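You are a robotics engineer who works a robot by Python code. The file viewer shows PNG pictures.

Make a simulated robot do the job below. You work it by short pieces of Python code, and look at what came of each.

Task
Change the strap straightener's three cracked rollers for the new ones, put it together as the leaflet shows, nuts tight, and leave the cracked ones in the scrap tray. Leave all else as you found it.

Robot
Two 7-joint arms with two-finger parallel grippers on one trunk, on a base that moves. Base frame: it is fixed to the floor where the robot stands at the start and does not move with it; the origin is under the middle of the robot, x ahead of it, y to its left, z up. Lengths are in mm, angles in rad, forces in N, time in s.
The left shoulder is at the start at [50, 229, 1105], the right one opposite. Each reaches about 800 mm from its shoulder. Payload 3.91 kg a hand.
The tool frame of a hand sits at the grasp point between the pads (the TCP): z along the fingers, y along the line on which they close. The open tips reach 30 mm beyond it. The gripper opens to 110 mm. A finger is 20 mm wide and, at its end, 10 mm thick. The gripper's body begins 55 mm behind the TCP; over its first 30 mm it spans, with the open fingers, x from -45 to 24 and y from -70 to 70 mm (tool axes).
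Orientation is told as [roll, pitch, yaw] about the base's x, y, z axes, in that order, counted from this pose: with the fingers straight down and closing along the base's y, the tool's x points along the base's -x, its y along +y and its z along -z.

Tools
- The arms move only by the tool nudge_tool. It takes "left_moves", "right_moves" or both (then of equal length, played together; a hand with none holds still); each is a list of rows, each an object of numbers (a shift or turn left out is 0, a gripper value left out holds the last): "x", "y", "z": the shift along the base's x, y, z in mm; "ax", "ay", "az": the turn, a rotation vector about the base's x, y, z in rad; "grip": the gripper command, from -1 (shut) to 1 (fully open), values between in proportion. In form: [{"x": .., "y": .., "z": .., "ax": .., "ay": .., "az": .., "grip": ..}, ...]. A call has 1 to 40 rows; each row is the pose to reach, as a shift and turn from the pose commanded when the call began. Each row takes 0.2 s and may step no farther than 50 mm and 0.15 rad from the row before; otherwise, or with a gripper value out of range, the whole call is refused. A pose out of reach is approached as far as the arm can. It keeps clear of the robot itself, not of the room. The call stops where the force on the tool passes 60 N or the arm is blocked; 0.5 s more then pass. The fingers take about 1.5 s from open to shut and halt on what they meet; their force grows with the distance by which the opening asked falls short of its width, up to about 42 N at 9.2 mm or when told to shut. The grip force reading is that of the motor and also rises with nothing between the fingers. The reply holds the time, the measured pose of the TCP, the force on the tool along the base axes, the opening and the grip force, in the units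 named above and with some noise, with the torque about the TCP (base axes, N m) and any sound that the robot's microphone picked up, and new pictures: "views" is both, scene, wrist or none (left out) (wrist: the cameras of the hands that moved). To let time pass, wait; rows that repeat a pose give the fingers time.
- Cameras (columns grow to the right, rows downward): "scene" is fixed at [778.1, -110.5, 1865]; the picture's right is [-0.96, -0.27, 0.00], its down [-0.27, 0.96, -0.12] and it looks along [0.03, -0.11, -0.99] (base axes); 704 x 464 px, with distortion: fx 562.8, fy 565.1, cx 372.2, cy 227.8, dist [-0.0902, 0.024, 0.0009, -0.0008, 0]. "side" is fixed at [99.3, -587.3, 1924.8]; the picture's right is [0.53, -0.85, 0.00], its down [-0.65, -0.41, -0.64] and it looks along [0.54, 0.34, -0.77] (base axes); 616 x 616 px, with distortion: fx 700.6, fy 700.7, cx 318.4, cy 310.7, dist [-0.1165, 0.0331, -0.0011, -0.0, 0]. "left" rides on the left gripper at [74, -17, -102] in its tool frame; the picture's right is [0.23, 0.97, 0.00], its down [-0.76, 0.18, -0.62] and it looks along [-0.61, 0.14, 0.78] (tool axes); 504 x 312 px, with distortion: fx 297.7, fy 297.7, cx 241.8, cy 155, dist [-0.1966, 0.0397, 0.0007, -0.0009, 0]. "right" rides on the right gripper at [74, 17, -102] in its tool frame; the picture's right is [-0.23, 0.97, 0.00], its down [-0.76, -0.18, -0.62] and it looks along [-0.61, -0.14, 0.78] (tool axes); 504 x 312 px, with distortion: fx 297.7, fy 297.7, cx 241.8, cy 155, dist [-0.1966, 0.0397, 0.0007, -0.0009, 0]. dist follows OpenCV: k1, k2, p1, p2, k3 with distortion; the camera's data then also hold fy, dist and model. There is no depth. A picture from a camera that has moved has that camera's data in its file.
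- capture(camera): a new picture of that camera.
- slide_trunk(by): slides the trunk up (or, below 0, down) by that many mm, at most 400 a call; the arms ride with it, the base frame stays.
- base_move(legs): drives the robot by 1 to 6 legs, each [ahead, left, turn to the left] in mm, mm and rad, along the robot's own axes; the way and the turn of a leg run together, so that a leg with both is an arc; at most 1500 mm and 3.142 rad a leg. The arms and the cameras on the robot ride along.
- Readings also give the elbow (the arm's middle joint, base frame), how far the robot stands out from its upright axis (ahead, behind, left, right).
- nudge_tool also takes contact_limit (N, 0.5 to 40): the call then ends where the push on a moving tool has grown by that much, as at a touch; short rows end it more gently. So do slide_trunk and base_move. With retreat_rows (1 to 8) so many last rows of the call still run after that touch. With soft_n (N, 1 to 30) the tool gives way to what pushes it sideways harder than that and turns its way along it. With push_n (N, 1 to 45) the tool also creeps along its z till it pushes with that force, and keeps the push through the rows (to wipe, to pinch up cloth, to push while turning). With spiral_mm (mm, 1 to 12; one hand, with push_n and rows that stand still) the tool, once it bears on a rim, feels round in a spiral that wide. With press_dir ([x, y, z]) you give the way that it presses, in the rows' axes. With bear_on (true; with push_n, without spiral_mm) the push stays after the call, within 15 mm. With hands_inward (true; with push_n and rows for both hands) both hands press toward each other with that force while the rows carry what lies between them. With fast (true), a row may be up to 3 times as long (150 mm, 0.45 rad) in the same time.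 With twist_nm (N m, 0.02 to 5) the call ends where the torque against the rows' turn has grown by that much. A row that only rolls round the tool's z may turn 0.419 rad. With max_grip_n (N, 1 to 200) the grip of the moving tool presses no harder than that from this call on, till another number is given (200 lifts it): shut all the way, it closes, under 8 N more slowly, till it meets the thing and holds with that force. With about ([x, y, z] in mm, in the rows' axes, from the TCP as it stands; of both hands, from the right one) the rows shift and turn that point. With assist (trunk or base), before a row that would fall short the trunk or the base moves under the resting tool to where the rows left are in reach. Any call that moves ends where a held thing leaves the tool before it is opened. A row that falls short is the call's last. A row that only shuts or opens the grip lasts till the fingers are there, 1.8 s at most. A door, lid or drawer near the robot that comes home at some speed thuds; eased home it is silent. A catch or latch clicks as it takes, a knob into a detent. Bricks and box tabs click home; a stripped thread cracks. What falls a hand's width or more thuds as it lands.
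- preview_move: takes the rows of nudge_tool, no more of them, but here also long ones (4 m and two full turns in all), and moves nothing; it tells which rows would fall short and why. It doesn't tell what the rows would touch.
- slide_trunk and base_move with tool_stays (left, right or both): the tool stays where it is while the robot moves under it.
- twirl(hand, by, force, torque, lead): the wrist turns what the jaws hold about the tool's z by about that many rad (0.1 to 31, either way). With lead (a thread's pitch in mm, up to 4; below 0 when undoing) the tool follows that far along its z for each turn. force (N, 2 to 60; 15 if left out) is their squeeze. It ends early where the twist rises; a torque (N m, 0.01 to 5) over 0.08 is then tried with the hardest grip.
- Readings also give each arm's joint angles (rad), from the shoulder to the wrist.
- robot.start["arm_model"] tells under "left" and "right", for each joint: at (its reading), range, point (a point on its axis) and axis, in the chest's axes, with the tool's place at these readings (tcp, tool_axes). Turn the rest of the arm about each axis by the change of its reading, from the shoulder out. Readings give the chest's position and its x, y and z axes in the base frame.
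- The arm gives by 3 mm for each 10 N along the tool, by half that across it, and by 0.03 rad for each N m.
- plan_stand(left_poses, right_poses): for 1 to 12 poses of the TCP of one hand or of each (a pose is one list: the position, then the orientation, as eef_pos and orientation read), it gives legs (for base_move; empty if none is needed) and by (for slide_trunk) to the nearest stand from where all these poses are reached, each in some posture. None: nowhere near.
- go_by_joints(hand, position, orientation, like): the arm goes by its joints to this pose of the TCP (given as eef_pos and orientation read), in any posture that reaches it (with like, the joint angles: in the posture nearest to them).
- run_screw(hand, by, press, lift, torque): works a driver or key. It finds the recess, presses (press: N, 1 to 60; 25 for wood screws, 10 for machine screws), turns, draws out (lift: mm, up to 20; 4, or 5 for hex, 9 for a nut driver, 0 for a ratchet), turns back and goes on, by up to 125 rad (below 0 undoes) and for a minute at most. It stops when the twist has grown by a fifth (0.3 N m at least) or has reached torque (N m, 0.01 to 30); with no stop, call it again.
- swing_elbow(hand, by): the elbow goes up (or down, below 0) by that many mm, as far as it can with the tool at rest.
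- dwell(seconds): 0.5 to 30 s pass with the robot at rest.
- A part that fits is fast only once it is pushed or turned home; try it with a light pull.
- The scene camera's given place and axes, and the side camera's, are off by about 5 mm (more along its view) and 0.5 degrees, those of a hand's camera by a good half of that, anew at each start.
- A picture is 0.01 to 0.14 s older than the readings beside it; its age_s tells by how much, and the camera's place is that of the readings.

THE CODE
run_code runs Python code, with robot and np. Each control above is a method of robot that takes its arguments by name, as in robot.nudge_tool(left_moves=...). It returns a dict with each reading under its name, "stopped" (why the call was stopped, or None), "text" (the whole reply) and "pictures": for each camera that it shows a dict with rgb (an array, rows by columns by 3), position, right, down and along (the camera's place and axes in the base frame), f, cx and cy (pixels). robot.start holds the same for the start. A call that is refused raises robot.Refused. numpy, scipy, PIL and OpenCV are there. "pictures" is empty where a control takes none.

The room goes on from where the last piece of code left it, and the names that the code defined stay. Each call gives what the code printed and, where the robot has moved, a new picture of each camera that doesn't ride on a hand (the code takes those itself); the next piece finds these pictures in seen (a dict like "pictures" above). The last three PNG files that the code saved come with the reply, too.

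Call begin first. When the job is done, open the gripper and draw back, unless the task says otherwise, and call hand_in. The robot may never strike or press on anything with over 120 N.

Request:
begin()

```text
The code runs in /workdir/runs/start0.
time: 0.0
left_eef_pos: [527.0, 96.1, 1045.9]
left_orientation: [0.0, 0.0, 0.003]
left_ft_force: [0.2, 0.4, 0.5]
left_moment: [0.0, 0.03, 0.01]
left_gripper_width: 110.1
left_grasp_force: 0.0
left_joint angles: [1.571, 0.314, -1.124, 1.288, 1.438, -1.998, 0.948]
left_elbow: [348.3, 306.4, 1111.5]
right_eef_pos: [439.5, -372.0, 1050.2]
right_orientation: [0.0, 0.001, -0.002]
right_ft_force: [-0.3, 0.3, -0.3]
right_moment: [0.0, 0.03, -0.05]
right_gripper_width: 110.0
right_grasp_force: 0.1
right_joint angles: [-0.503, 2.208, 0.529, 1.679, 2.112, -1.452, 0.398]
right_elbow: [157.4, -472.0, 1264.0]
trunk travel left (down, up): [-325.0, 178.0]
robot x, y, heading: [-3.1, 0.6, -0.002]
stands out: [575.0, 295.0, 381.0, 544.0]
chest position: [0.1, 0.4, 1104.3]
chest axes: [[1.0, 0.0, 0.0], [0.0, 1.0, 0.0], [0.0, 0.0, 1.0]]
at 0 s; pictures: scene, side
```

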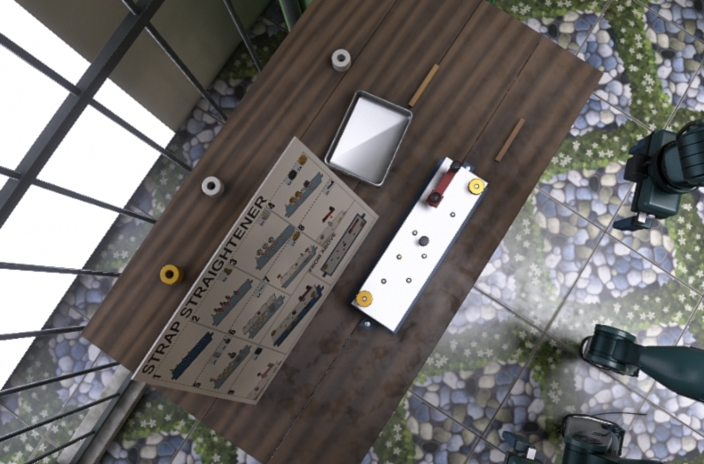

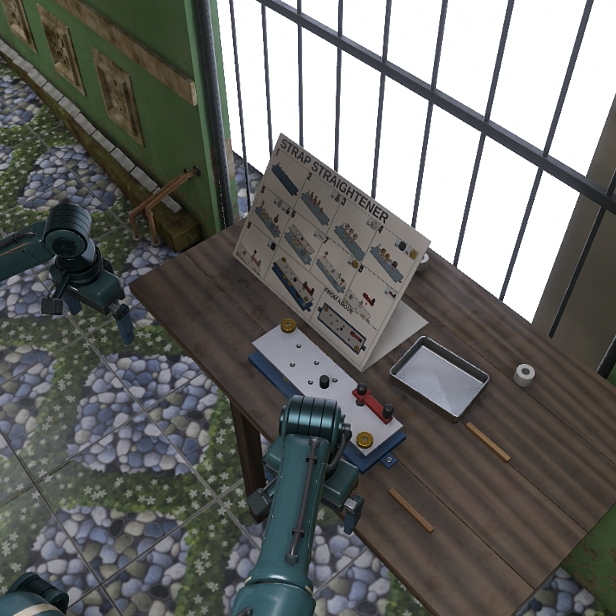

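```python
from PIL import Image
import cv2, os
print(robot.start.keys())
print(robot.start['arm_model'])
for k,v in robot.start['pictures'].items():
    print(k, {a:b for a,b in v.items() if a!='rgb'})
def save(rgb,name,box=None,s=2):
    im=Image.fromarray(np.asarray(rgb).astype(np.uint8))
    if box: im=im.crop(box)
    im=im.resize((int(im.width*s),int(im.height*s)),Image.LANCZOS)
    im.save(name)
P=robot.start['pictures']
save(P['scene']['rgb'],'a.png',(120,30,540,420),3)
save(P['side']['rgb'],'b.png',(220,120,560,540),3)
print(os.getcwd())
```

```text
dict_keys(['stopped', 'text', 'time', 'left_eef_pos', 'left_orientation', 'left_ft_force', 'left_moment', 'left_gripper_width', 'left_grasp_force', 'left_joint angles', 'left_elbow', 'right_eef_pos', 'right_orientation', 'right_ft_force', 'right_moment', 'right_gripper_width', 'right_grasp_force', 'right_joint angles', 'right_elbow', 'trunk travel left (down, up)', 'robot x, y, heading', 'stands out', 'chest position', 'chest axes', 'pictures', 'arm_model'])
{'left': {'at': [1.56992, 0.31364, -1.12382, 1.28805, 1.43763, -1.99858, 0.94702], 'range': [[-1.15192, 2.96706], [-0.40143, 2.56563], [-2.56563, 2.56563], [0.03491, 2.51327], [-2.86234, 2.86234], [-2.00713, 2.00713], [-3.00197, 3.00197]], 'point': [[50.0, 164.6, 0.0], [50.0, 229.0, 0.0], [138.5, 257.7, -0.1], [350.5, 307.5, 8.4], [418.3, 247.4, 45.8], [527.0, 96.9, 130.4], [527.0, 96.9, 75.4]], 'axis': [[0.0, -1.0, 0.0], [0.0008, 0.0, 1.0], [-0.9512, -0.3084, 0.0008], [0.1326, -0.4112, -0.9019], [-0.5328, 0.7376, -0.4147], [-0.8108, -0.5854, 0.0005], [0.0005, 0.0001, 1.0]], 'slides': [False, False, False, False, False, False, False], 'tcp': [526.9, 96.9, -59.6], 'tool_axes': [[-1.0, -0.0017, 0.0005], [-0.0017, 1.0, -0.0001], [-0.0005, -0.0001, -1.0]]}, 'right':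 {'at': [-0.503, 2.20749, 0.52814, 1.67988, 2.11167, -1.45281, 0.39794], 'range': [[-1.15192, 2.96706], [-0.40143, 2.56563], [-2.56563, 2.56563], [0.03491, 2.51327], [-2.86234, 2.86234], [-2.00713, 2.00713], [-3.00197, 3.00197]], 'point': [[50.0, -164.6, 0.0], [50.0, -229.0, 0.0], [76.6, -303.8, 48.4], [157.9, -472.3, 160.2], [253.5, -450.6, 159.2], [440.2, -372.0, 135.2], [440.2, -372.0, 80.2]], 'axis': [[0.0, -1.0, 0.0], [-0.8762, 0.0, 0.482], [0.2866, -0.8041, 0.5209], [-0.1067, 0.5135, 0.8514], [0.9153, 0.3853, -0.1176], [0.3879, -0.9217, -0.0003], [0.0, 0.0003, -1.0]], 'slides': [False, False, False, False, False, False, False], 'tcp': [440.2, -372.0, -54.8], 'tool_axes': [[-1.0, -0.0005, 0.0], [-0.0005, 1.0, 0.0003], [0.0, 0.0003, -1.0]]}}
scene {'position': array([ 778.1, -110.5, 1865. ]), 'right': array([-0.962 , -0.2732,  0.    ]), 'down': array([-0.2713,  0.9552, -0.1187]), 'along': array([ 0.0324, -0.1142, -0.9929]), 'f': 562.8, 'cx': 372.2, 'cy': 227.8, 'fy': 565.1, 'dist': array([-0.0902,  0.024 ,  0.0009, -0.0008,  0.    ]), 'model': 'radial', 'age_s': 0.09}
right {'position': array([ 366.1, -353.2, 1152.8]), 'right': array([2.272e-01, 9.739e-01, 6.000e-04]), 'down': array([ 0.7612, -0.178 ,  0.6235]), 'along': array([ 0.6074, -0.1412, -0.7817]), 'f': 297.7, 'cx': 241.8, 'cy': 155.0, 'fy': 297.7, 'dist': array([-0.1966,  0.0397,  0.0007, -0.0009,  0.    ]), 'model': 'radial', 'age_s': 0.074}
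left {'position': array([ 453.6,   79.3, 1146.7]), 'right': array([-2.277e-01,  9.738e-01,  3.000e-04]), 'down': array([0.7624, 0.1781, 0.6221]), 'along': array([ 0.6056,  0.1419, -0.783 ]), 'f': 297.7, 'cx': 241.8, 'cy': 155.0, 'fy': 297.7, 'dist': array([-0.1966,  0.0397,  0.0007, -0.0009,  0.    ]), 'model': 'radial', 'age_s': 0.078}
side {'position': array([  99.3, -587.3, 1924.8]), 'right': array([ 0.5288, -0.8487,  0.    ]), 'down': array([-0.6514, -0.4059, -0.6411]), 'along': array([ 0.5441,  0.339 , -0.7675]), 'f': 700.6, 'cx': 318.4, 'cy': 310.7, 'fy': 700.7, 'dist': array([-0.1165,  0.0331, -0.0011, -0.    ,  0.    ]), 'model': 'radial', 'age_s': 0.071}
/workdir/runs/start0
at 0 s; pictures: a.png, b.png
```

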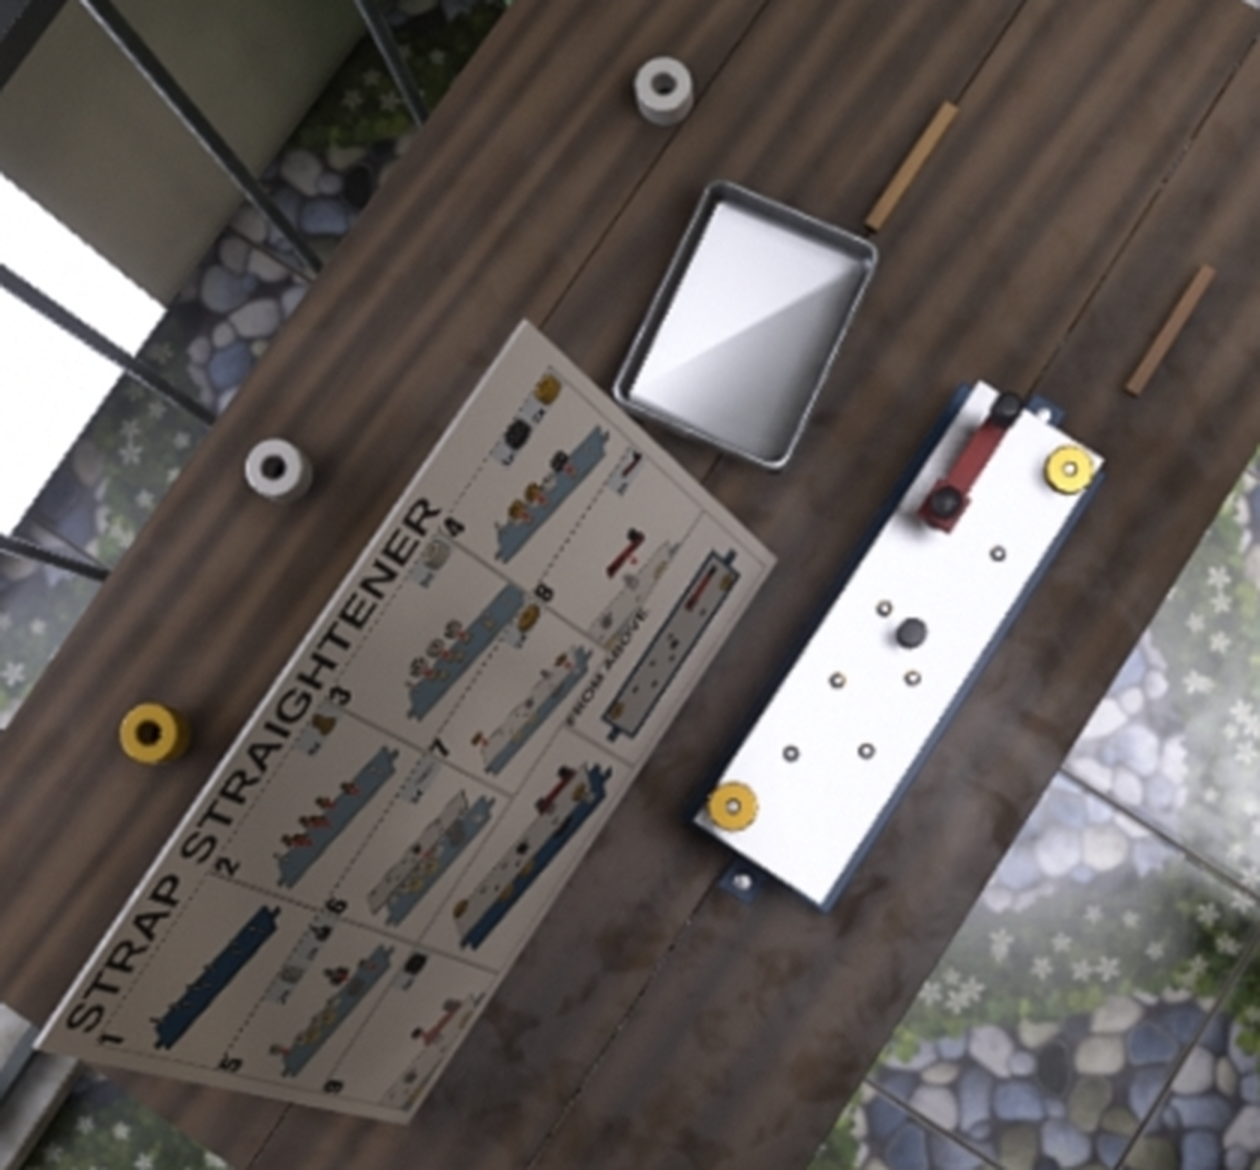

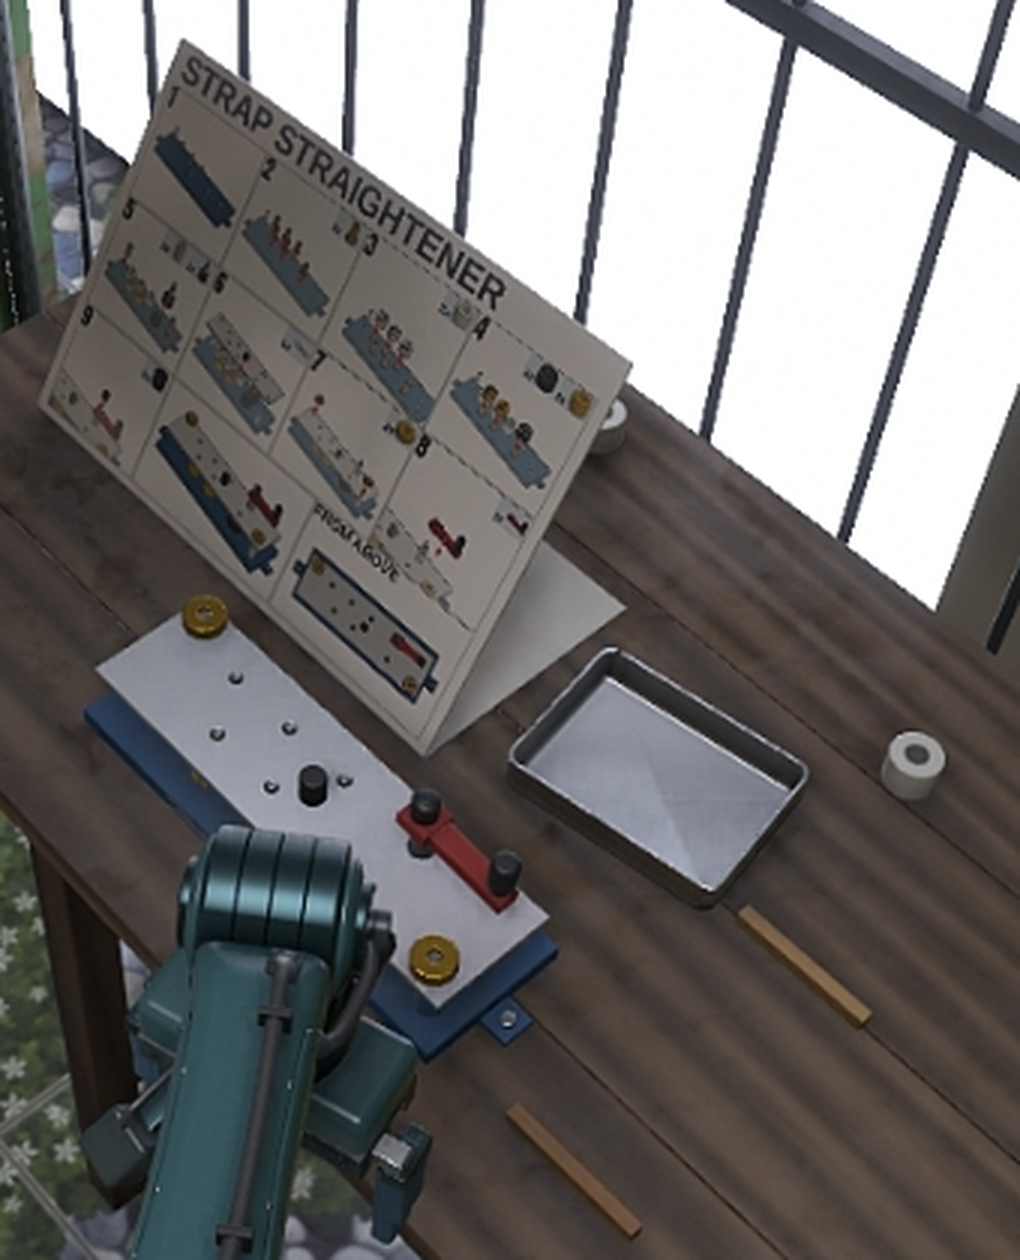

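```python
from scipy.spatial.transform import Rotation as Rot
np.set_printoptions(precision=1,suppress=True,linewidth=150)
def K(c): return np.array([[c['f'],0,c['cx']],[0,c.get('fy',c['f']),c['cy']],[0,0,1.]])
def camR(c):
    M=np.array([c['right'],c['down'],c['along']],float)
    U,_,Vt=np.linalg.svd(M); return U@Vt
def ray(c,uv):
    p=cv2.undistortPointsIter(np.array([[uv]],float),K(c),np.array(c['dist'],float),None,None,(3,50,1e-9))[0,0]
    d=camR(c).T@np.array([p[0],p[1],1.]); return np.array(c['position'],float),d/np.linalg.norm(d)
def onz(c,uv,z):
    o,d=ray(c,uv); return o+d*(z-o[2])/d[2]
def proj(c,X):
    X=np.atleast_2d(np.array(X,float)); Y=(X-np.array(c['position']))@camR(c).T
    p,_=cv2.projectPoints(Y,np.zeros(3),np.zeros(3),K(c),np.array(c['dist'],float)); return p[:,0].squeeze()
def tri(obs):
    A=np.zeros((3,3));b=np.zeros(3);rs=[]
    for c,uv in obs:
        o,d=ray(c,uv);M=np.eye(3)-np.outer(d,d);A+=M;b+=M@o;rs.append((o,M))
    X=np.linalg.solve(A,b); return X,np.array([np.linalg.norm(M@(X-o)) for o,M in rs])
S0=P['scene'];D0=P['side']
sa=lambda x,y:(120+(x+.5)/3-.5,30+(y+.5)/3-.5)
sb=lambda x,y:(220+(x+.5)/3-.5,120+(y+.5)/3-.5)
pts={'nutL':((733,806),(205,612)),'nutR':((1069,469),(435,957)),'knob':((910,632),(313,775)),'crankcap':((944,502),(425,799)),'crankhandle':((1006,406),(505,862)),
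'plateFL':((824,904),(97,668)),'plateBR':((980,381),(549,916)),'plateFR':((1103,461),(437,1009)),'white1':((663,84),(915,752)),'bolt':((1044,414),(508,1019)),
'leafTL':((37,1045),(183,40)),'leafTR':((525,320),(632,365)),'leafBR':((777,560),(425,755)),'leafBL':((410,1123),(39,405)),
'stick1a':((872,227),(745,910)),'stick1b':((951,104),(866,1017)),'stick2a':((1133,391),(513,1108)),'stick2b':((1208,267),(635,1230)),
'tray1':((617,397),(612,650)),'tray2':((716,183),(808,770)),'tray3':((877,252),(708,897)),'tray4':((779,467),(509,762))}
for k,(a,b) in pts.items(): print(k,*tri([(S0,sa(*a)),(D0,sb(*b))]))
save(P['left']['rgb'],'a.png',None,2.5);save(P['right']['rgb'],'b.png',None,2.5)
```

```text
nutL [787.  -96.9 877.2] [5.8 5.8]
nutR [ 648.6 -343.9  873.2] [5.1 5.1]
knob [ 714.9 -222.3  879.9] [5.7 5.7]
crankcap [ 717.6 -296.4  909.5] [5.5 5.5]
crankhandle [ 698.5 -358.2  919.2] [5.2 5.2]
plateFL [720.7 -57.1 863.8] [5. 5.]
plateBR [ 713.2 -384.2  862. ] [5. 5.]
plateFR [ 627.9 -358.   858.2] [5.1 5.1]
white1 [ 956.3 -523.2  838.3] [5.3 5.3]
bolt [ 665.4 -387.5  815.3] [5.3 5.3]
leafTL [1067.2   98.9 1070.8] [6.2 6.2]
leafTR [ 945.9 -295.4 1070.3] [5.1 5.1]
leafBR [ 803.8 -251.5  815. ] [4.8 4.8]
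leafBL [924.1 142.6 817.5] [6.3 6.3]
stick1a [ 803.7 -475.5  819.4] [4.2 4.2]
stick1b [ 775.2 -568.8  819.8] [5.7 5.7]
stick2a [ 614.9 -417.3  818.5] [4.8 4.8]
stick2b [ 586.9 -510.3  816.7] [5.7 5.7]
tray1 [ 927.2 -320.3  837. ] [3.9 3.9]
tray2 [ 905.8 -469.3  838.9] [4.3 4.3]
tray3 [ 794.9 -455.   830.2] [6.2 6.2]
tray4 [ 817.4 -304.9  831.5] [5.6 5.6]
at 0 s; pictures: a.png, b.png
```

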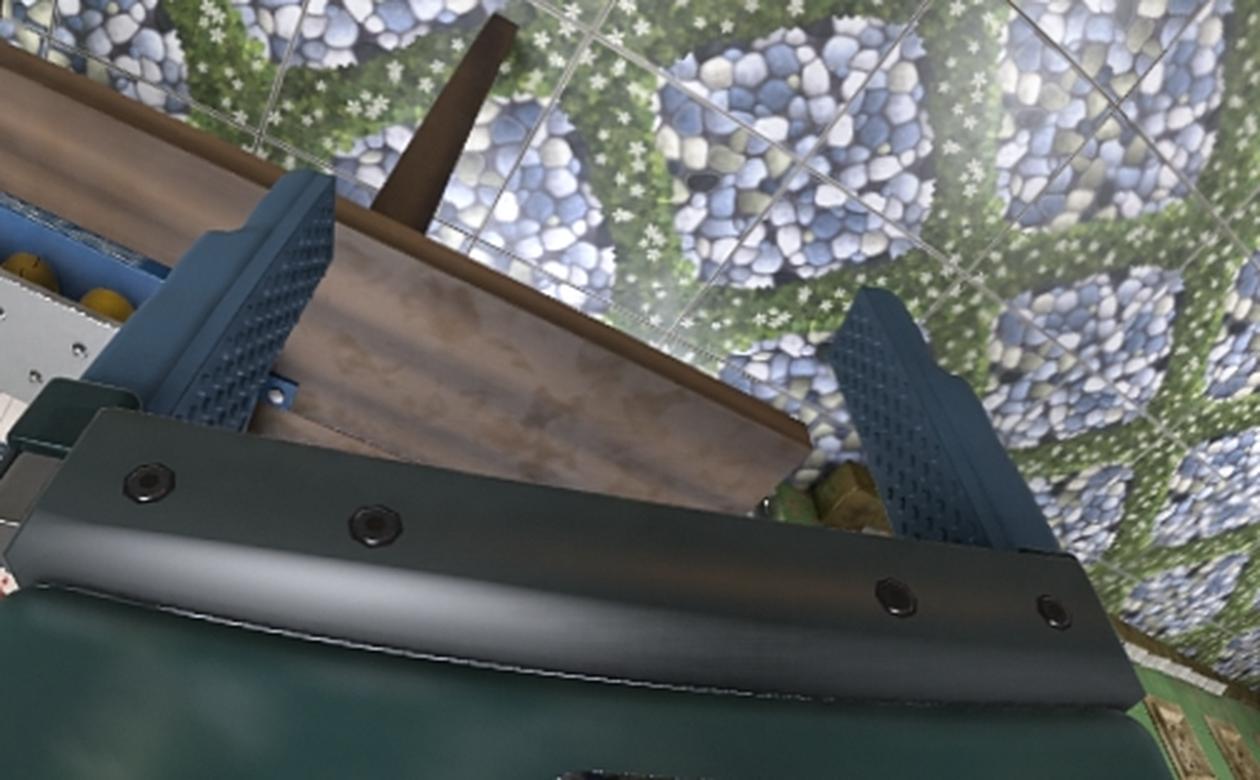

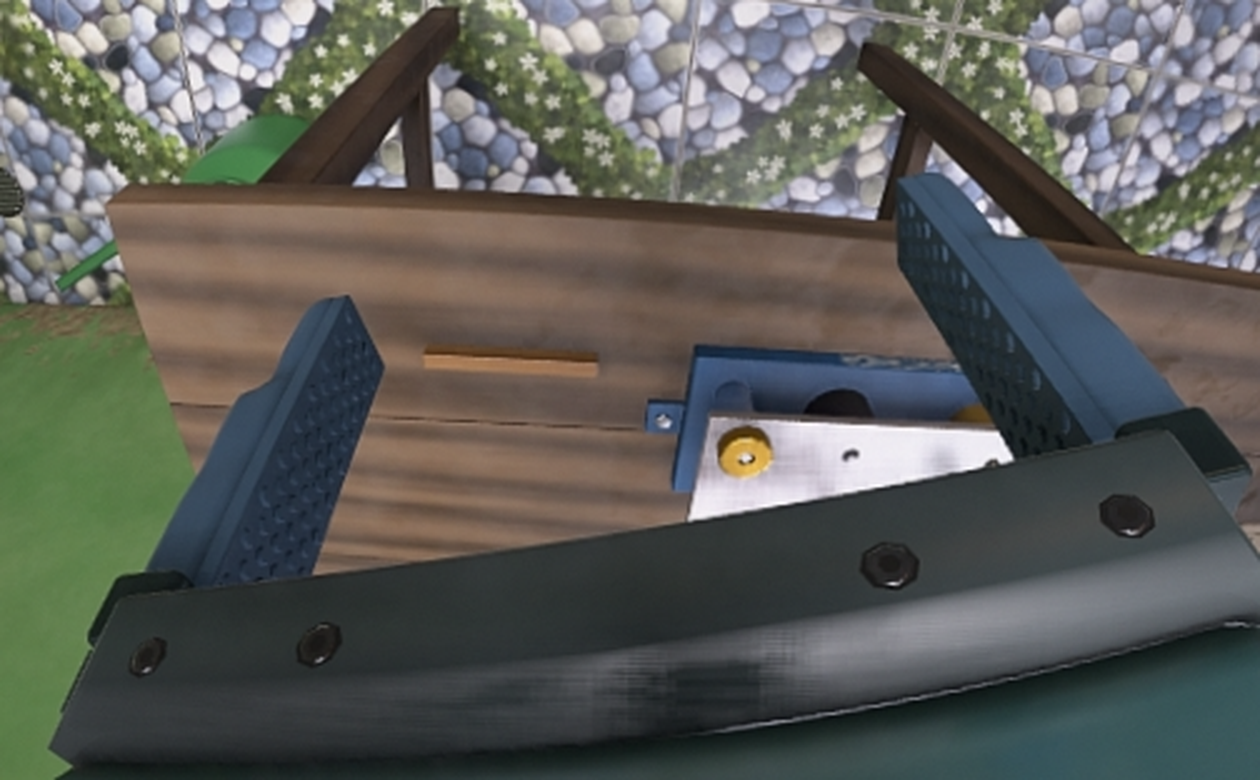

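```python
for k,uv in {'tabFR':(603,72),'tabF1':(362,463),'tabBL':(82,333),'tabB1':(312,2),'tabR1':(487,2),'tabL1':(240,463)}.items(): print(k,onz(S0,uv,808))
for k,uv in {'white1':sa(663,84),'white2':sa(273,467),'yellow':sa(149,732)}.items(): print(k,onz(S0,uv,836))
for k,uv in {'tabFL':(130,285),'tabF':(440,615)}.items(): print(k,onz(D0,uv,808))
def unwarp(c,O,U,V,w,h,s):
    xs,ys=np.meshgrid(np.arange(int(w*s))/s,np.arange(int(h*s))/s)
    X=O+xs[...,None]*U+ys[...,None]*V
    p=proj(c,X.reshape(-1,3)).reshape(xs.shape+(2,)).astype(np.float32)
    return cv2.remap(np.asarray(c['rgb']),p[...,0],p[...,1],cv2.INTER_CUBIC)
TL=np.array([1067.2,98.9,1070.8]);TR=np.array([945.9,-295.4,1070.3]);BL=np.array([924.1,142.6,817.5])
LU=(TR-TL)/np.linalg.norm(TR-TL);LV=(BL-TL)/np.linalg.norm(BL-TL)
print(LU*100,LV*100,np.linalg.norm(TR-TL),np.linalg.norm(BL-TL))
save(unwarp(S0,TL-10*LU-10*LV,LU,LV,440,320,3),'a.png',None,1)
save(unwarp(D0,TL-10*LU-10*LV,LU,LV,440,320,3),'b.png',None,1)
print(robot.plan_stand(right_poses=[[648,-344,880,0,0,-0.3],[787,-97,880,0,0,-0.3],[956,-523,825,0,0,-0.3],[860,-390,850,0,0,-0.3]]))
```

```text
tabFR [ 453.3 -659.8  808. ]
tabF1 [712.7 187.5 808. ]
tabBL [1287.2  110.4  808. ]
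tabB1 [1054.4 -639.1  808. ]
tabR1 [ 714.1 -737.4  808. ]
tabL1 [927.6 250.3 808. ]
white1 [ 960.  -528.8  836. ]
white2 [1124.4 -223.   836. ]
yellow [1148.4  -45.1  836. ]
tabFL [737.  289.8 808. ]
tabF [ 467.9 -580.3  808. ]
[-29.4 -95.6  -0.1] [-48.6  14.9 -86.1] 412.53658019622935 294.19073744766337
{'stopped': None, 'text': 'legs: [[375.0, -225.0, 0.0], [0.0, 0.0, 0.262]]\nby: -200.0', 'legs': [[375.0, -225.0, 0.0], [0.0, 0.0, 0.262]], 'by': -200.0, 'pictures': {}}
at 0 s; pictures: scene, side, a.png, b.png
```

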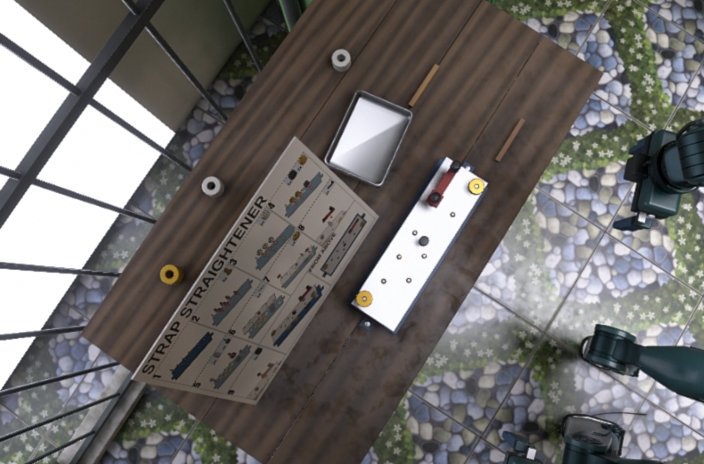

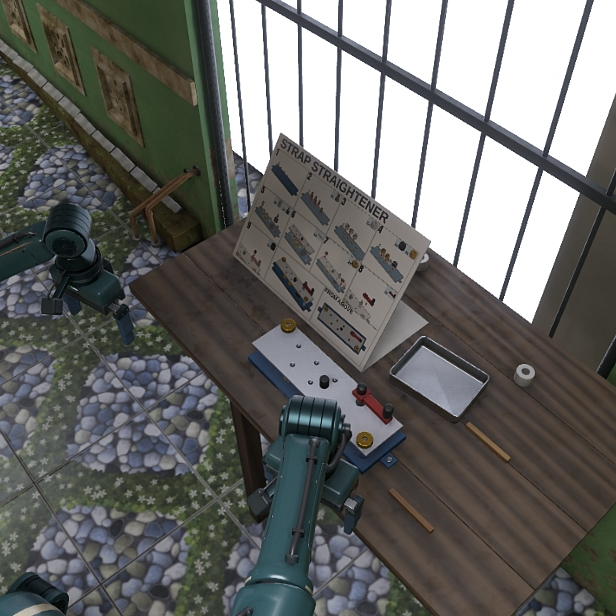

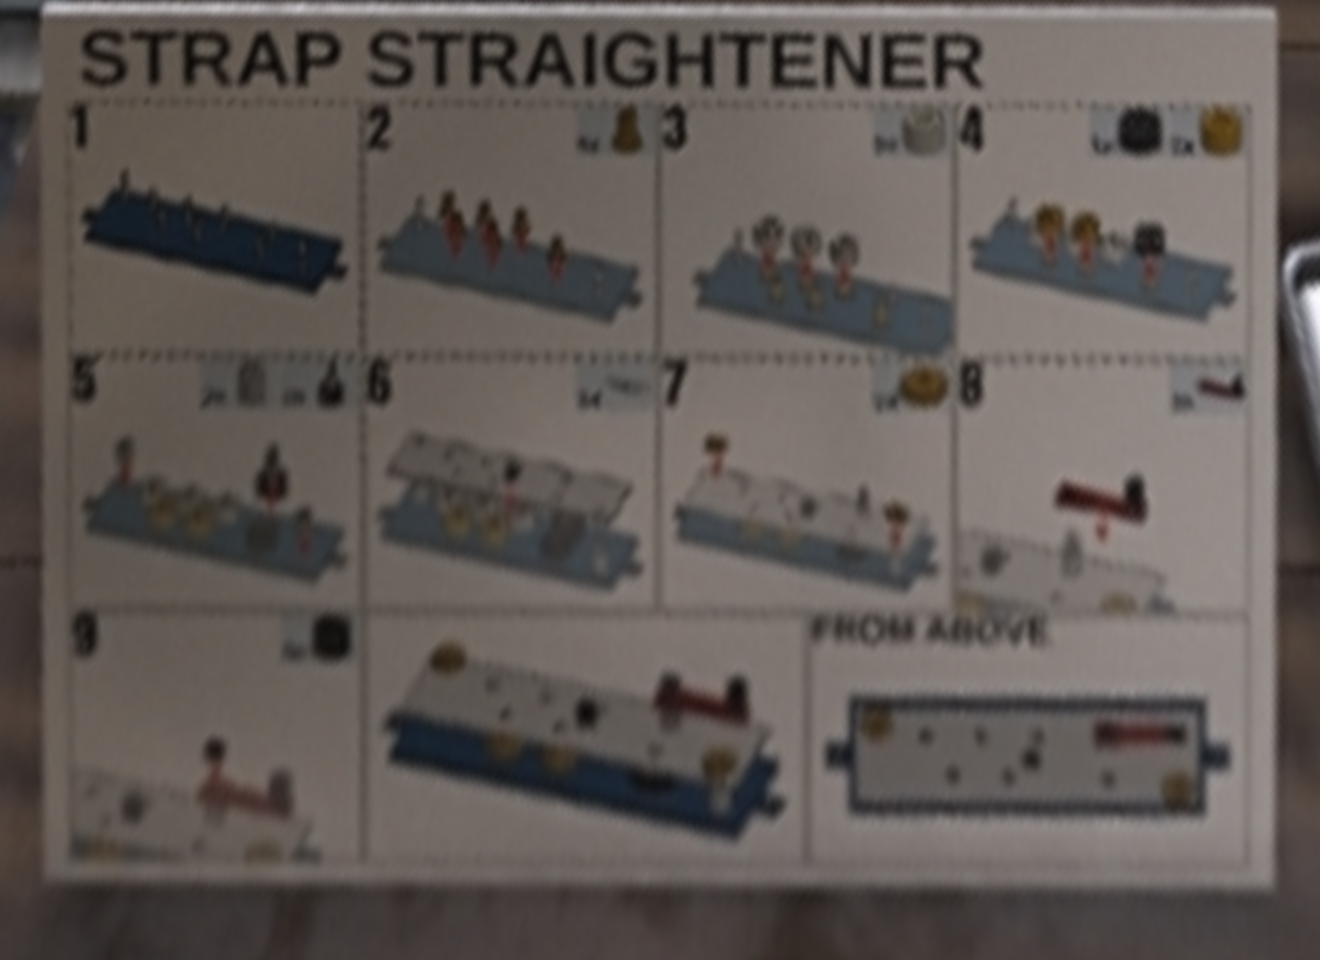

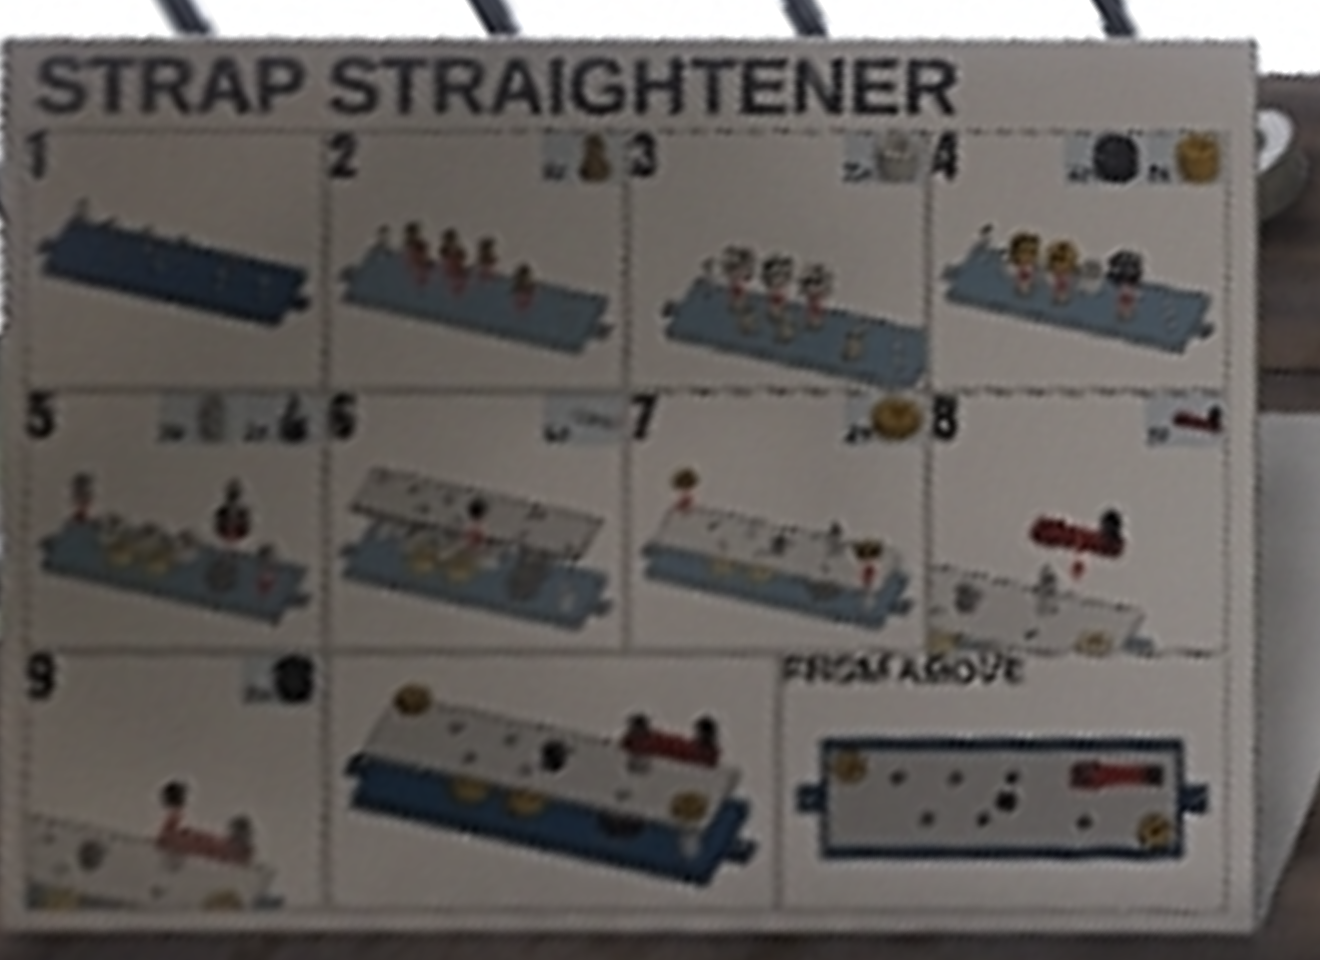

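```python
np.set_printoptions(precision=2,suppress=True,linewidth=150)
R0=np.diag([-1.,1,-1])
YAW=-0.297
def Rz(a): return Rot.from_euler('z',a).as_matrix()
def Ry(a): return Rot.from_euler('y',a).as_matrix()
def Rx(a): return Rot.from_euler('x',a).as_matrix()
RW=Rz(YAW)   # table frame -> base frame
def W2B(p): return RW@np.array(p,float)
def B2W(p): return RW.T@np.array(p,float)
def rpy2R(o): return Rot.from_euler('xyz',o).as_matrix()@R0
def R2rpy(R): return Rot.from_matrix(R@R0).as_euler('xyz')
ST=dict(robot.start)
LOG=[]
def upd(r):
    for k,v in r.items():
        if k not in('pictures',): ST[k]=v
    LOG.append({k:v for k,v in r.items() if k not in('pictures',)})
    if r.get('stopped'): print('STOPPED:',r['stopped'])
    for l in r['text'].split('\n'):
        k=l.split(':')[0]
        if k not in robot.start and not l.startswith('at '): print('  >>',l)
    return r
def pose(h): return B2W(ST[h+'_eef_pos']), RW.T@rpy2R(ST[h+'_orientation'])
def show(h):
    p,R=pose(h)
    print(h,'W',p,'rpy',np.round(R2rpy(R),3).tolist(),'F',B2W(ST[h+'_ft_force']),'M',B2W(ST[h+'_moment']),'w',ST[h+'_gripper_width'],'gf',ST[h+'_grasp_force'],'q',np.array(ST[h+'_joint angles']),'t',ST['time'])
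def Rd(yaw=0,pitch=0,roll=0): return Rz(yaw)@Ry(pitch)@Rx(roll)@R0
def row(dp,rv=(0,0,0),g=None):
    dp=W2B(dp);rv=W2B(rv)
    d=dict(x=float(dp[0]),y=float(dp[1]),z=float(dp[2]),ax=float(rv[0]),ay=float(rv[1]),az=float(rv[2]))
    if g is not None: d['grip']=float(g)
    return d
def mkrows(dp,rv,step=35,astep=0.12,g=None,hold=0):
    dp=np.array(dp,float);rv=np.array(rv,float)
    n=max(1,int(np.ceil(max(np.linalg.norm(dp)/step,np.linalg.norm(rv)/astep))))
    return [row(dp*(i+1)/n,rv*(i+1)/n,g) for i in range(n)]+[row(dp,rv,g)]*hold
def rel(h,dp=(0,0,0),rv=(0,0,0),step=35,astep=0.12,g=None,hold=0,**kw):
    return upd(robot.nudge_tool(**{h+'_moves':mkrows(dp,rv,step,astep,g,hold)},**kw))
def goto(h,p=None,R=None,**kw):
    p0,Rc=pose(h)
    dp=np.zeros(3) if p is None else np.array(p,float)-p0
    rv=np.zeros(3) if R is None else Rot.from_matrix(R@Rc.T).as_rotvec()
    return rel(h,dp,rv,**kw)
def prev(h,p=None,R=None):
    p0,Rc=pose(h)
    dp=np.zeros(3) if p is None else np.array(p,float)-p0
    rv=np.zeros(3) if R is None else Rot.from_matrix(R@Rc.T).as_rotvec()
    print(robot.preview_move(**{h+'_moves':mkrows(dp,rv)})['text'])
def gw(w): return w/55.-1
def toW(c):
    c=dict(c)
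    for k in('position','right','down','along'): c[k]=B2W(c[k])
    return c
def cap(n):
    r=robot.capture(camera=n); c=toW(r['pictures'][n])
    if n in('left','right'): c['tcp'],c['R']=pose(n)
    return c
S0=toW(P['scene']);D0=toW(P['side'])
AM=robot.start['arm_model']
def fk(h,q):
    m=AM[h];R=np.eye(3);t=np.zeros(3);pts=[];axs=[]
    for i in range(7):
        p=R@np.array(m['point'][i])+t;a=R@np.array(m['axis'][i]);a/=np.linalg.norm(a);pts.append(p);axs.append(a)
        Q=Rot.from_rotvec(a*(q[i]-m['at'][i])).as_matrix();R=Q@R;t=Q@(t-p)+p
    return R@np.array(m['tcp'])+t,R@np.array(m['tool_axes']).T,np.array(pts),np.array(axs)
for k,(a,b) in pts.items(): print(k,*tri([(S0,sa(*a)),(D0,sb(*b))]))
print('foot',onz(D0,sb(626,607),812))
show('left');show('right')
r=robot.capture(camera='left');print(r.keys(),r['text'])
```

```text
nutL [780.9  137.69 877.18] [5.78 5.78]
nutR [ 720.87 -139.01  873.23] [5.07 5.07]
knob [748.65  -3.36 879.92] [5.69 5.69]
crankcap [772.91 -73.38 909.5 ] [5.51 5.51]
crankhandle [ 772.71 -138.09  919.2 ] [5.23 5.23]
plateFL [705.85 156.27 863.84] [5.02 5.02]
plateBR [ 794.41 -158.69  861.98] [5. 5.]
plateFR [ 705.14 -158.58  858.16] [5.13 5.13]
white1 [1067.5  -220.43  838.28] [5.28 5.28]
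bolt [ 749.63 -175.84  815.32] [5.29 5.29]
leafTL [ 991.57  406.94 1070.83] [6.19 6.19]
leafTR [ 990.9    -5.62 1070.33] [5.09 5.09]
leafBR [842.17  -5.28 815.05] [4.78 4.78]
leafBL [841.95 406.84 817.48] [6.27 6.27]
stick1a [ 907.69 -219.46  819.36] [4.19 4.19]
stick1b [ 907.74 -317.    819.77] [5.67 5.67]
stick2a [ 710.08 -219.13  818.53] [4.81 4.81]
stick2b [ 710.51 -316.23  816.72] [5.66 5.66]
tray1 [980.35 -34.88 836.99] [3.9 3.9]
tray2 [1003.49 -183.7   838.94] [4.28 4.28]
tray3 [ 893.22 -202.42  830.2 ] [6.15 6.15]
tray4 [870.86 -52.33 831.5 ] [5.61 5.61]
foot [1027.27   -2.28  812.  ]
left W [ 475.8   246.12 1045.9 ] rpy [0.0, 0.0, 0.3] F [0.07 0.44 0.5 ] M [-0.01  0.03  0.01] w 110.1 gf 0.0 q [ 1.57  0.31 -1.12  1.29  1.44 -2.    0.95] t 0.0
right W [ 529.13 -227.09 1050.2 ] rpy [0.0, 0.001, 0.295] F [-0.37  0.2  -0.3 ] M [-0.01  0.03 -0.05] w 110.0 gf 0.1 q [-0.5   2.21  0.53  1.68  2.11 -1.45  0.4 ] t 0.0
dict_keys(['stopped', 'text', 'taken', 'pictures']) taken
at 0 s; pictures: none, as the robot has not moved
```

```python
def base():
    x,y,h=ST['robot x, y, heading']; p=B2W([x,y,0]); return p[0],p[1],h-YAW
def baseto(X,Y,H=0,**kw):
    x,y,h=base()
    d=Rz(h).T@np.array([X-x,Y-y,0])
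    legs=[]
    if abs(H-h)>0.01: 
        legs.append([0,0,float(H-h)]); d=Rz(H).T@np.array([X-x,Y-y,0])
    if np.linalg.norm(d)>3: legs.append([float(d[0]),float(d[1]),0])
    r=upd(robot.base_move(legs=legs,**kw)); print('base',base(),ST['stands out']); return r
r=baseto(170,0,0)
show('left');show('right')
print(r['text'])
```

```text
base (np.float64(174.98848909121963), np.float64(-0.09319641691085445), 0.0) [575.0, 295.0, 381.0, 544.0]
left W [ 699.29   99.19 1045.7 ] rpy [0.001, 0.0, 0.007] F [0.2  0.37 0.5 ] M [-0.04 -0.   -0.02] w 110.1 gf 0.1 q [ 1.57  0.31 -1.12  1.29  1.44 -2.    0.95] t 2.7
right W [ 615.43 -368.63 1049.9 ] rpy [0.001, 0.0, 0.004] F [ 0.15 -0.16 -0.1 ] M [0.01 0.   0.  ] w 110.0 gf 0.0 q [-0.5   2.21  0.53  1.68  2.11 -1.45  0.4 ] t 2.7
time: 2.7
left_eef_pos: [697.7, -109.8, 1045.7]
left_orientation: [0.001, 0.0, -0.29]
left_ft_force: [0.3, 0.3, 0.5]
left_moment: [-0.04, 0.01, -0.02]
left_gripper_width: 110.1
left_grasp_force: 0.1
left_joint angles: [1.571, 0.314, -1.124, 1.288, 1.438, -1.998, 0.948]
left_elbow: [589.3, 143.8, 1112.6]
right_eef_pos: [480.6, -532.6, 1049.9]
right_orientation: [0.001, 0.0, -0.293]
right_ft_force: [0.1, -0.2, -0.1]
right_moment: [0.01, 0.0, 0.0]
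right_gripper_width: 110.0
right_grasp_force: 0.0
right_joint angles: [-0.503, 2.208, 0.529, 1.681, 2.112, -1.452, 0.398]
right_elbow: [179.8, -550.2, 1265.5]
trunk travel left (down, up): [-325.0, 178.0]
robot x, y, heading: [167.3, -51.3, -0.297]
stands out: [575.0, 295.0, 381.0, 544.0]
chest position: [165.9, -50.8, 1104.9]
chest axes: [[0.9572, -0.2893, -0.0003], [0.2893, 0.9572, 0.0], [0.0003, -0.0001, 1.0]]
at 3 s; pictures: scene, side
```

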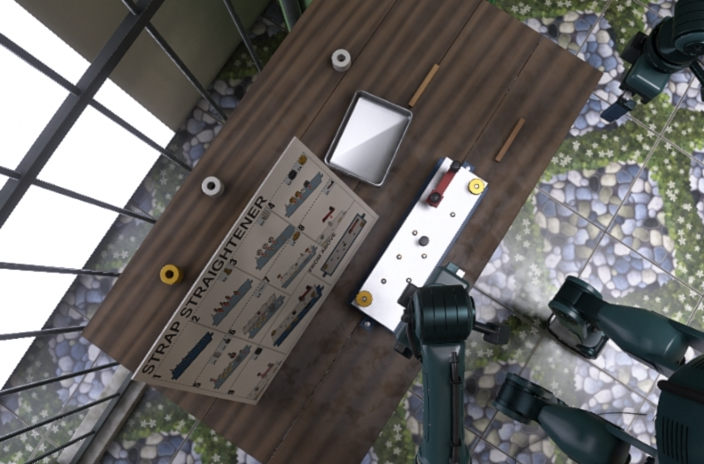

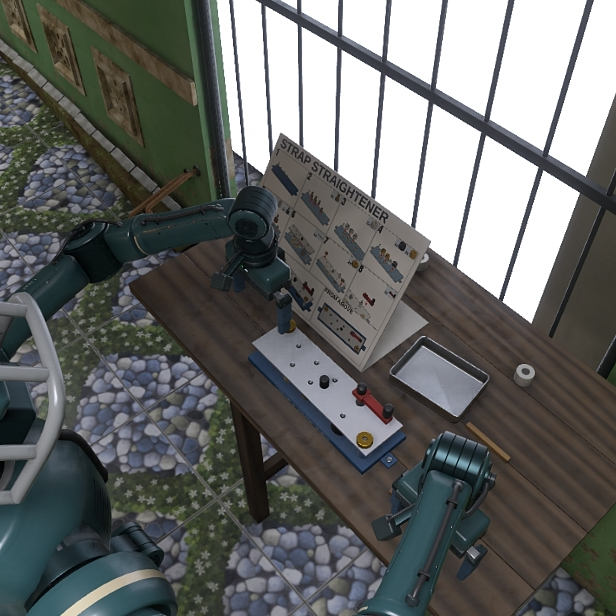

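```python
CAM={}
for h in('left','right'):
    c=cap(h);p,R=pose(h)
    CAM[h]=dict(c,position=R.T@(c['position']-p),right=R.T@c['right'],down=R.T@c['down'],along=R.T@c['along'])
    print(h,{k:CAM[h][k] for k in('position','right','down','along')})
def lookpose(h,T,R,d,uv=(235,85)):
    o,v=ray(CAM[h],uv); return np.array(T,float)-R@(o+d*v)
LT=np.array([991.,407,1070.5]);Lu=np.array([0,-1.,0]);Lv=np.array([-149,0,-254.5]);Lv/=np.linalg.norm(Lv)
def leaf(a,b): return LT+a*Lu+b*Lv
R=Rd(0,-0.55)
for a in (60,160,255,355):
  for b in (72,157,242): print(a,b,lookpose('left',leaf(a,b),R,220))
prev('left',lookpose('left',leaf(160,72),R,220),R)
```

```text
left {'position': array([  72.85,  -17.36, -102.22]), 'right': array([ 0.23,  0.97, -0.  ]), 'down': array([-0.76,  0.18, -0.62]), 'along': array([-0.61,  0.14,  0.78])}
right {'position': array([  76.31,   17.61, -102.58]), 'right': array([-0.23,  0.97,  0.  ]), 'down': array([-0.76, -0.18, -0.62]), 'along': array([-0.61, -0.14,  0.78])}
60 72 [ 887.6   348.04 1080.99]
60 157 [ 844.66  348.04 1007.64]
60 242 [801.71 348.04 934.28]
160 72 [ 887.6   248.04 1080.99]
160 157 [ 844.66  248.04 1007.64]
160 242 [801.71 248.04 934.28]
255 72 [ 887.6   153.04 1080.99]
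255 157 [ 844.66  153.04 1007.64]
255 242 [801.71 153.04 934.28]
355 72 [ 887.6    53.04 1080.99]
355 157 [ 844.66   53.04 1007.64]
355 242 [801.71  53.04 934.28]
every row is in reach
at 3 s; pictures: scene, side
```

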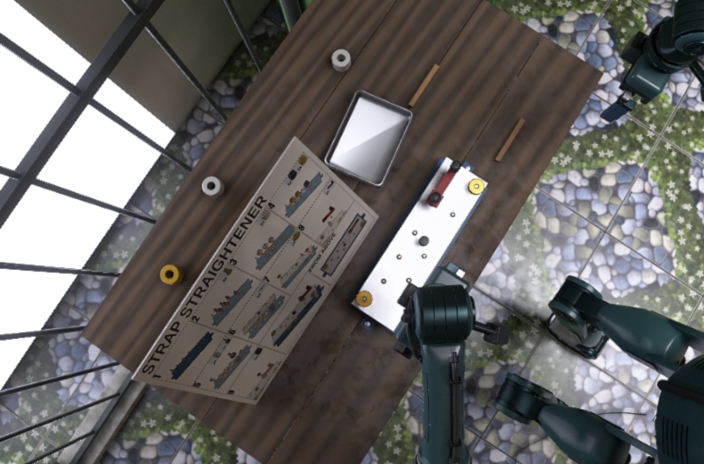

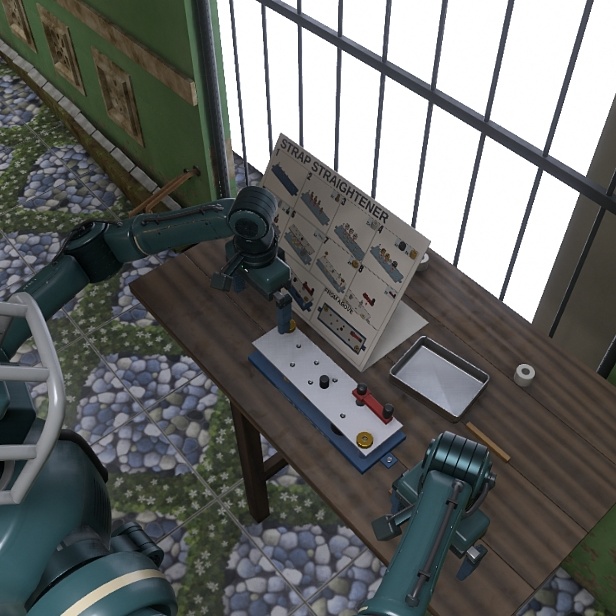

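```python
LP={}
R=Rd(0,-0.55)
goto('left',[780,200,1070],R)
show('left')
for a,b in [(160,72),(255,72),(355,72),(355,157),(255,157),(160,157),(60,157),(60,72)]:
    goto('left',lookpose('left',leaf(a,b),R,205),R); LP[a,b]=cap('left')
show('left')
def panel(a,b,w=120,h=100,s=5.5):
    return unwarp(LP[a,b],leaf(a-w/2,b-h/2),Lu,Lv,w,h,s)
def bright(im,g=None):
    im=np.asarray(im,float); g=g or 240/np.percentile(im,97); return np.clip(im*g,0,255).astype(np.uint8)
save(bright(np.vstack([np.hstack([panel(60,72),panel(160,72)]),np.hstack([panel(255,72),panel(355,72)])])),'a.png',None,1)
save(bright(np.vstack([np.hstack([panel(60,157),panel(160,157)]),np.hstack([panel(255,157),panel(355,157)])])),'b.png',None,1)
save(LP[255,72]['rgb'],'c.png',None,2)
```

```text
>> left joints allow a turn about the tool's z of: [3.84, -2.618]
left W [ 779.27  199.38 1069.5 ] rpy [0.001, -0.544, -0.0] F [ 0.91 -0.24 -0.7 ] M [ 0.    0.   -0.02] w 110.1 gf 0.2 q [ 1.64  0.63 -1.25  1.48  1.19 -1.56  0.79] t 4.8
  >> left joints allow a turn about the tool's z of: [3.142, -2.793]
  >> left joints allow a turn about the tool's z of: [3.316, -2.618]
  >> left hand out of reach, approached as far as the arm can: row 3 (row 3: the arm is stretched; short by 30.0 mm and 0.0 rad)
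  >> left joints allow a turn about the tool's z of: [3.316, -2.618]
  >> left joints allow a turn about the tool's z of: [3.84, -2.793]
  >> left joints allow a turn about the tool's z of: [3.665, -2.443]
  >> left joints allow a turn about the tool's z of: [3.491, -2.618]
  >> left joints allow a turn about the tool's z of: [3.316, -2.793]
  >> left joints allow a turn about the tool's z of: [2.967, -2.967]
left W [ 898.67  349.81 1074.8 ] rpy [-0.0, -0.551, 0.002] F [0.52 0.37 0.1 ] M [-0.01  0.05  0.06] w 110.1 gf 0.0 q [ 1.71  0.4  -1.18  0.45  1.21 -1.32  0.01] t 14.3
at 14 s; pictures: scene, side, a.png, b.png, c.png
```

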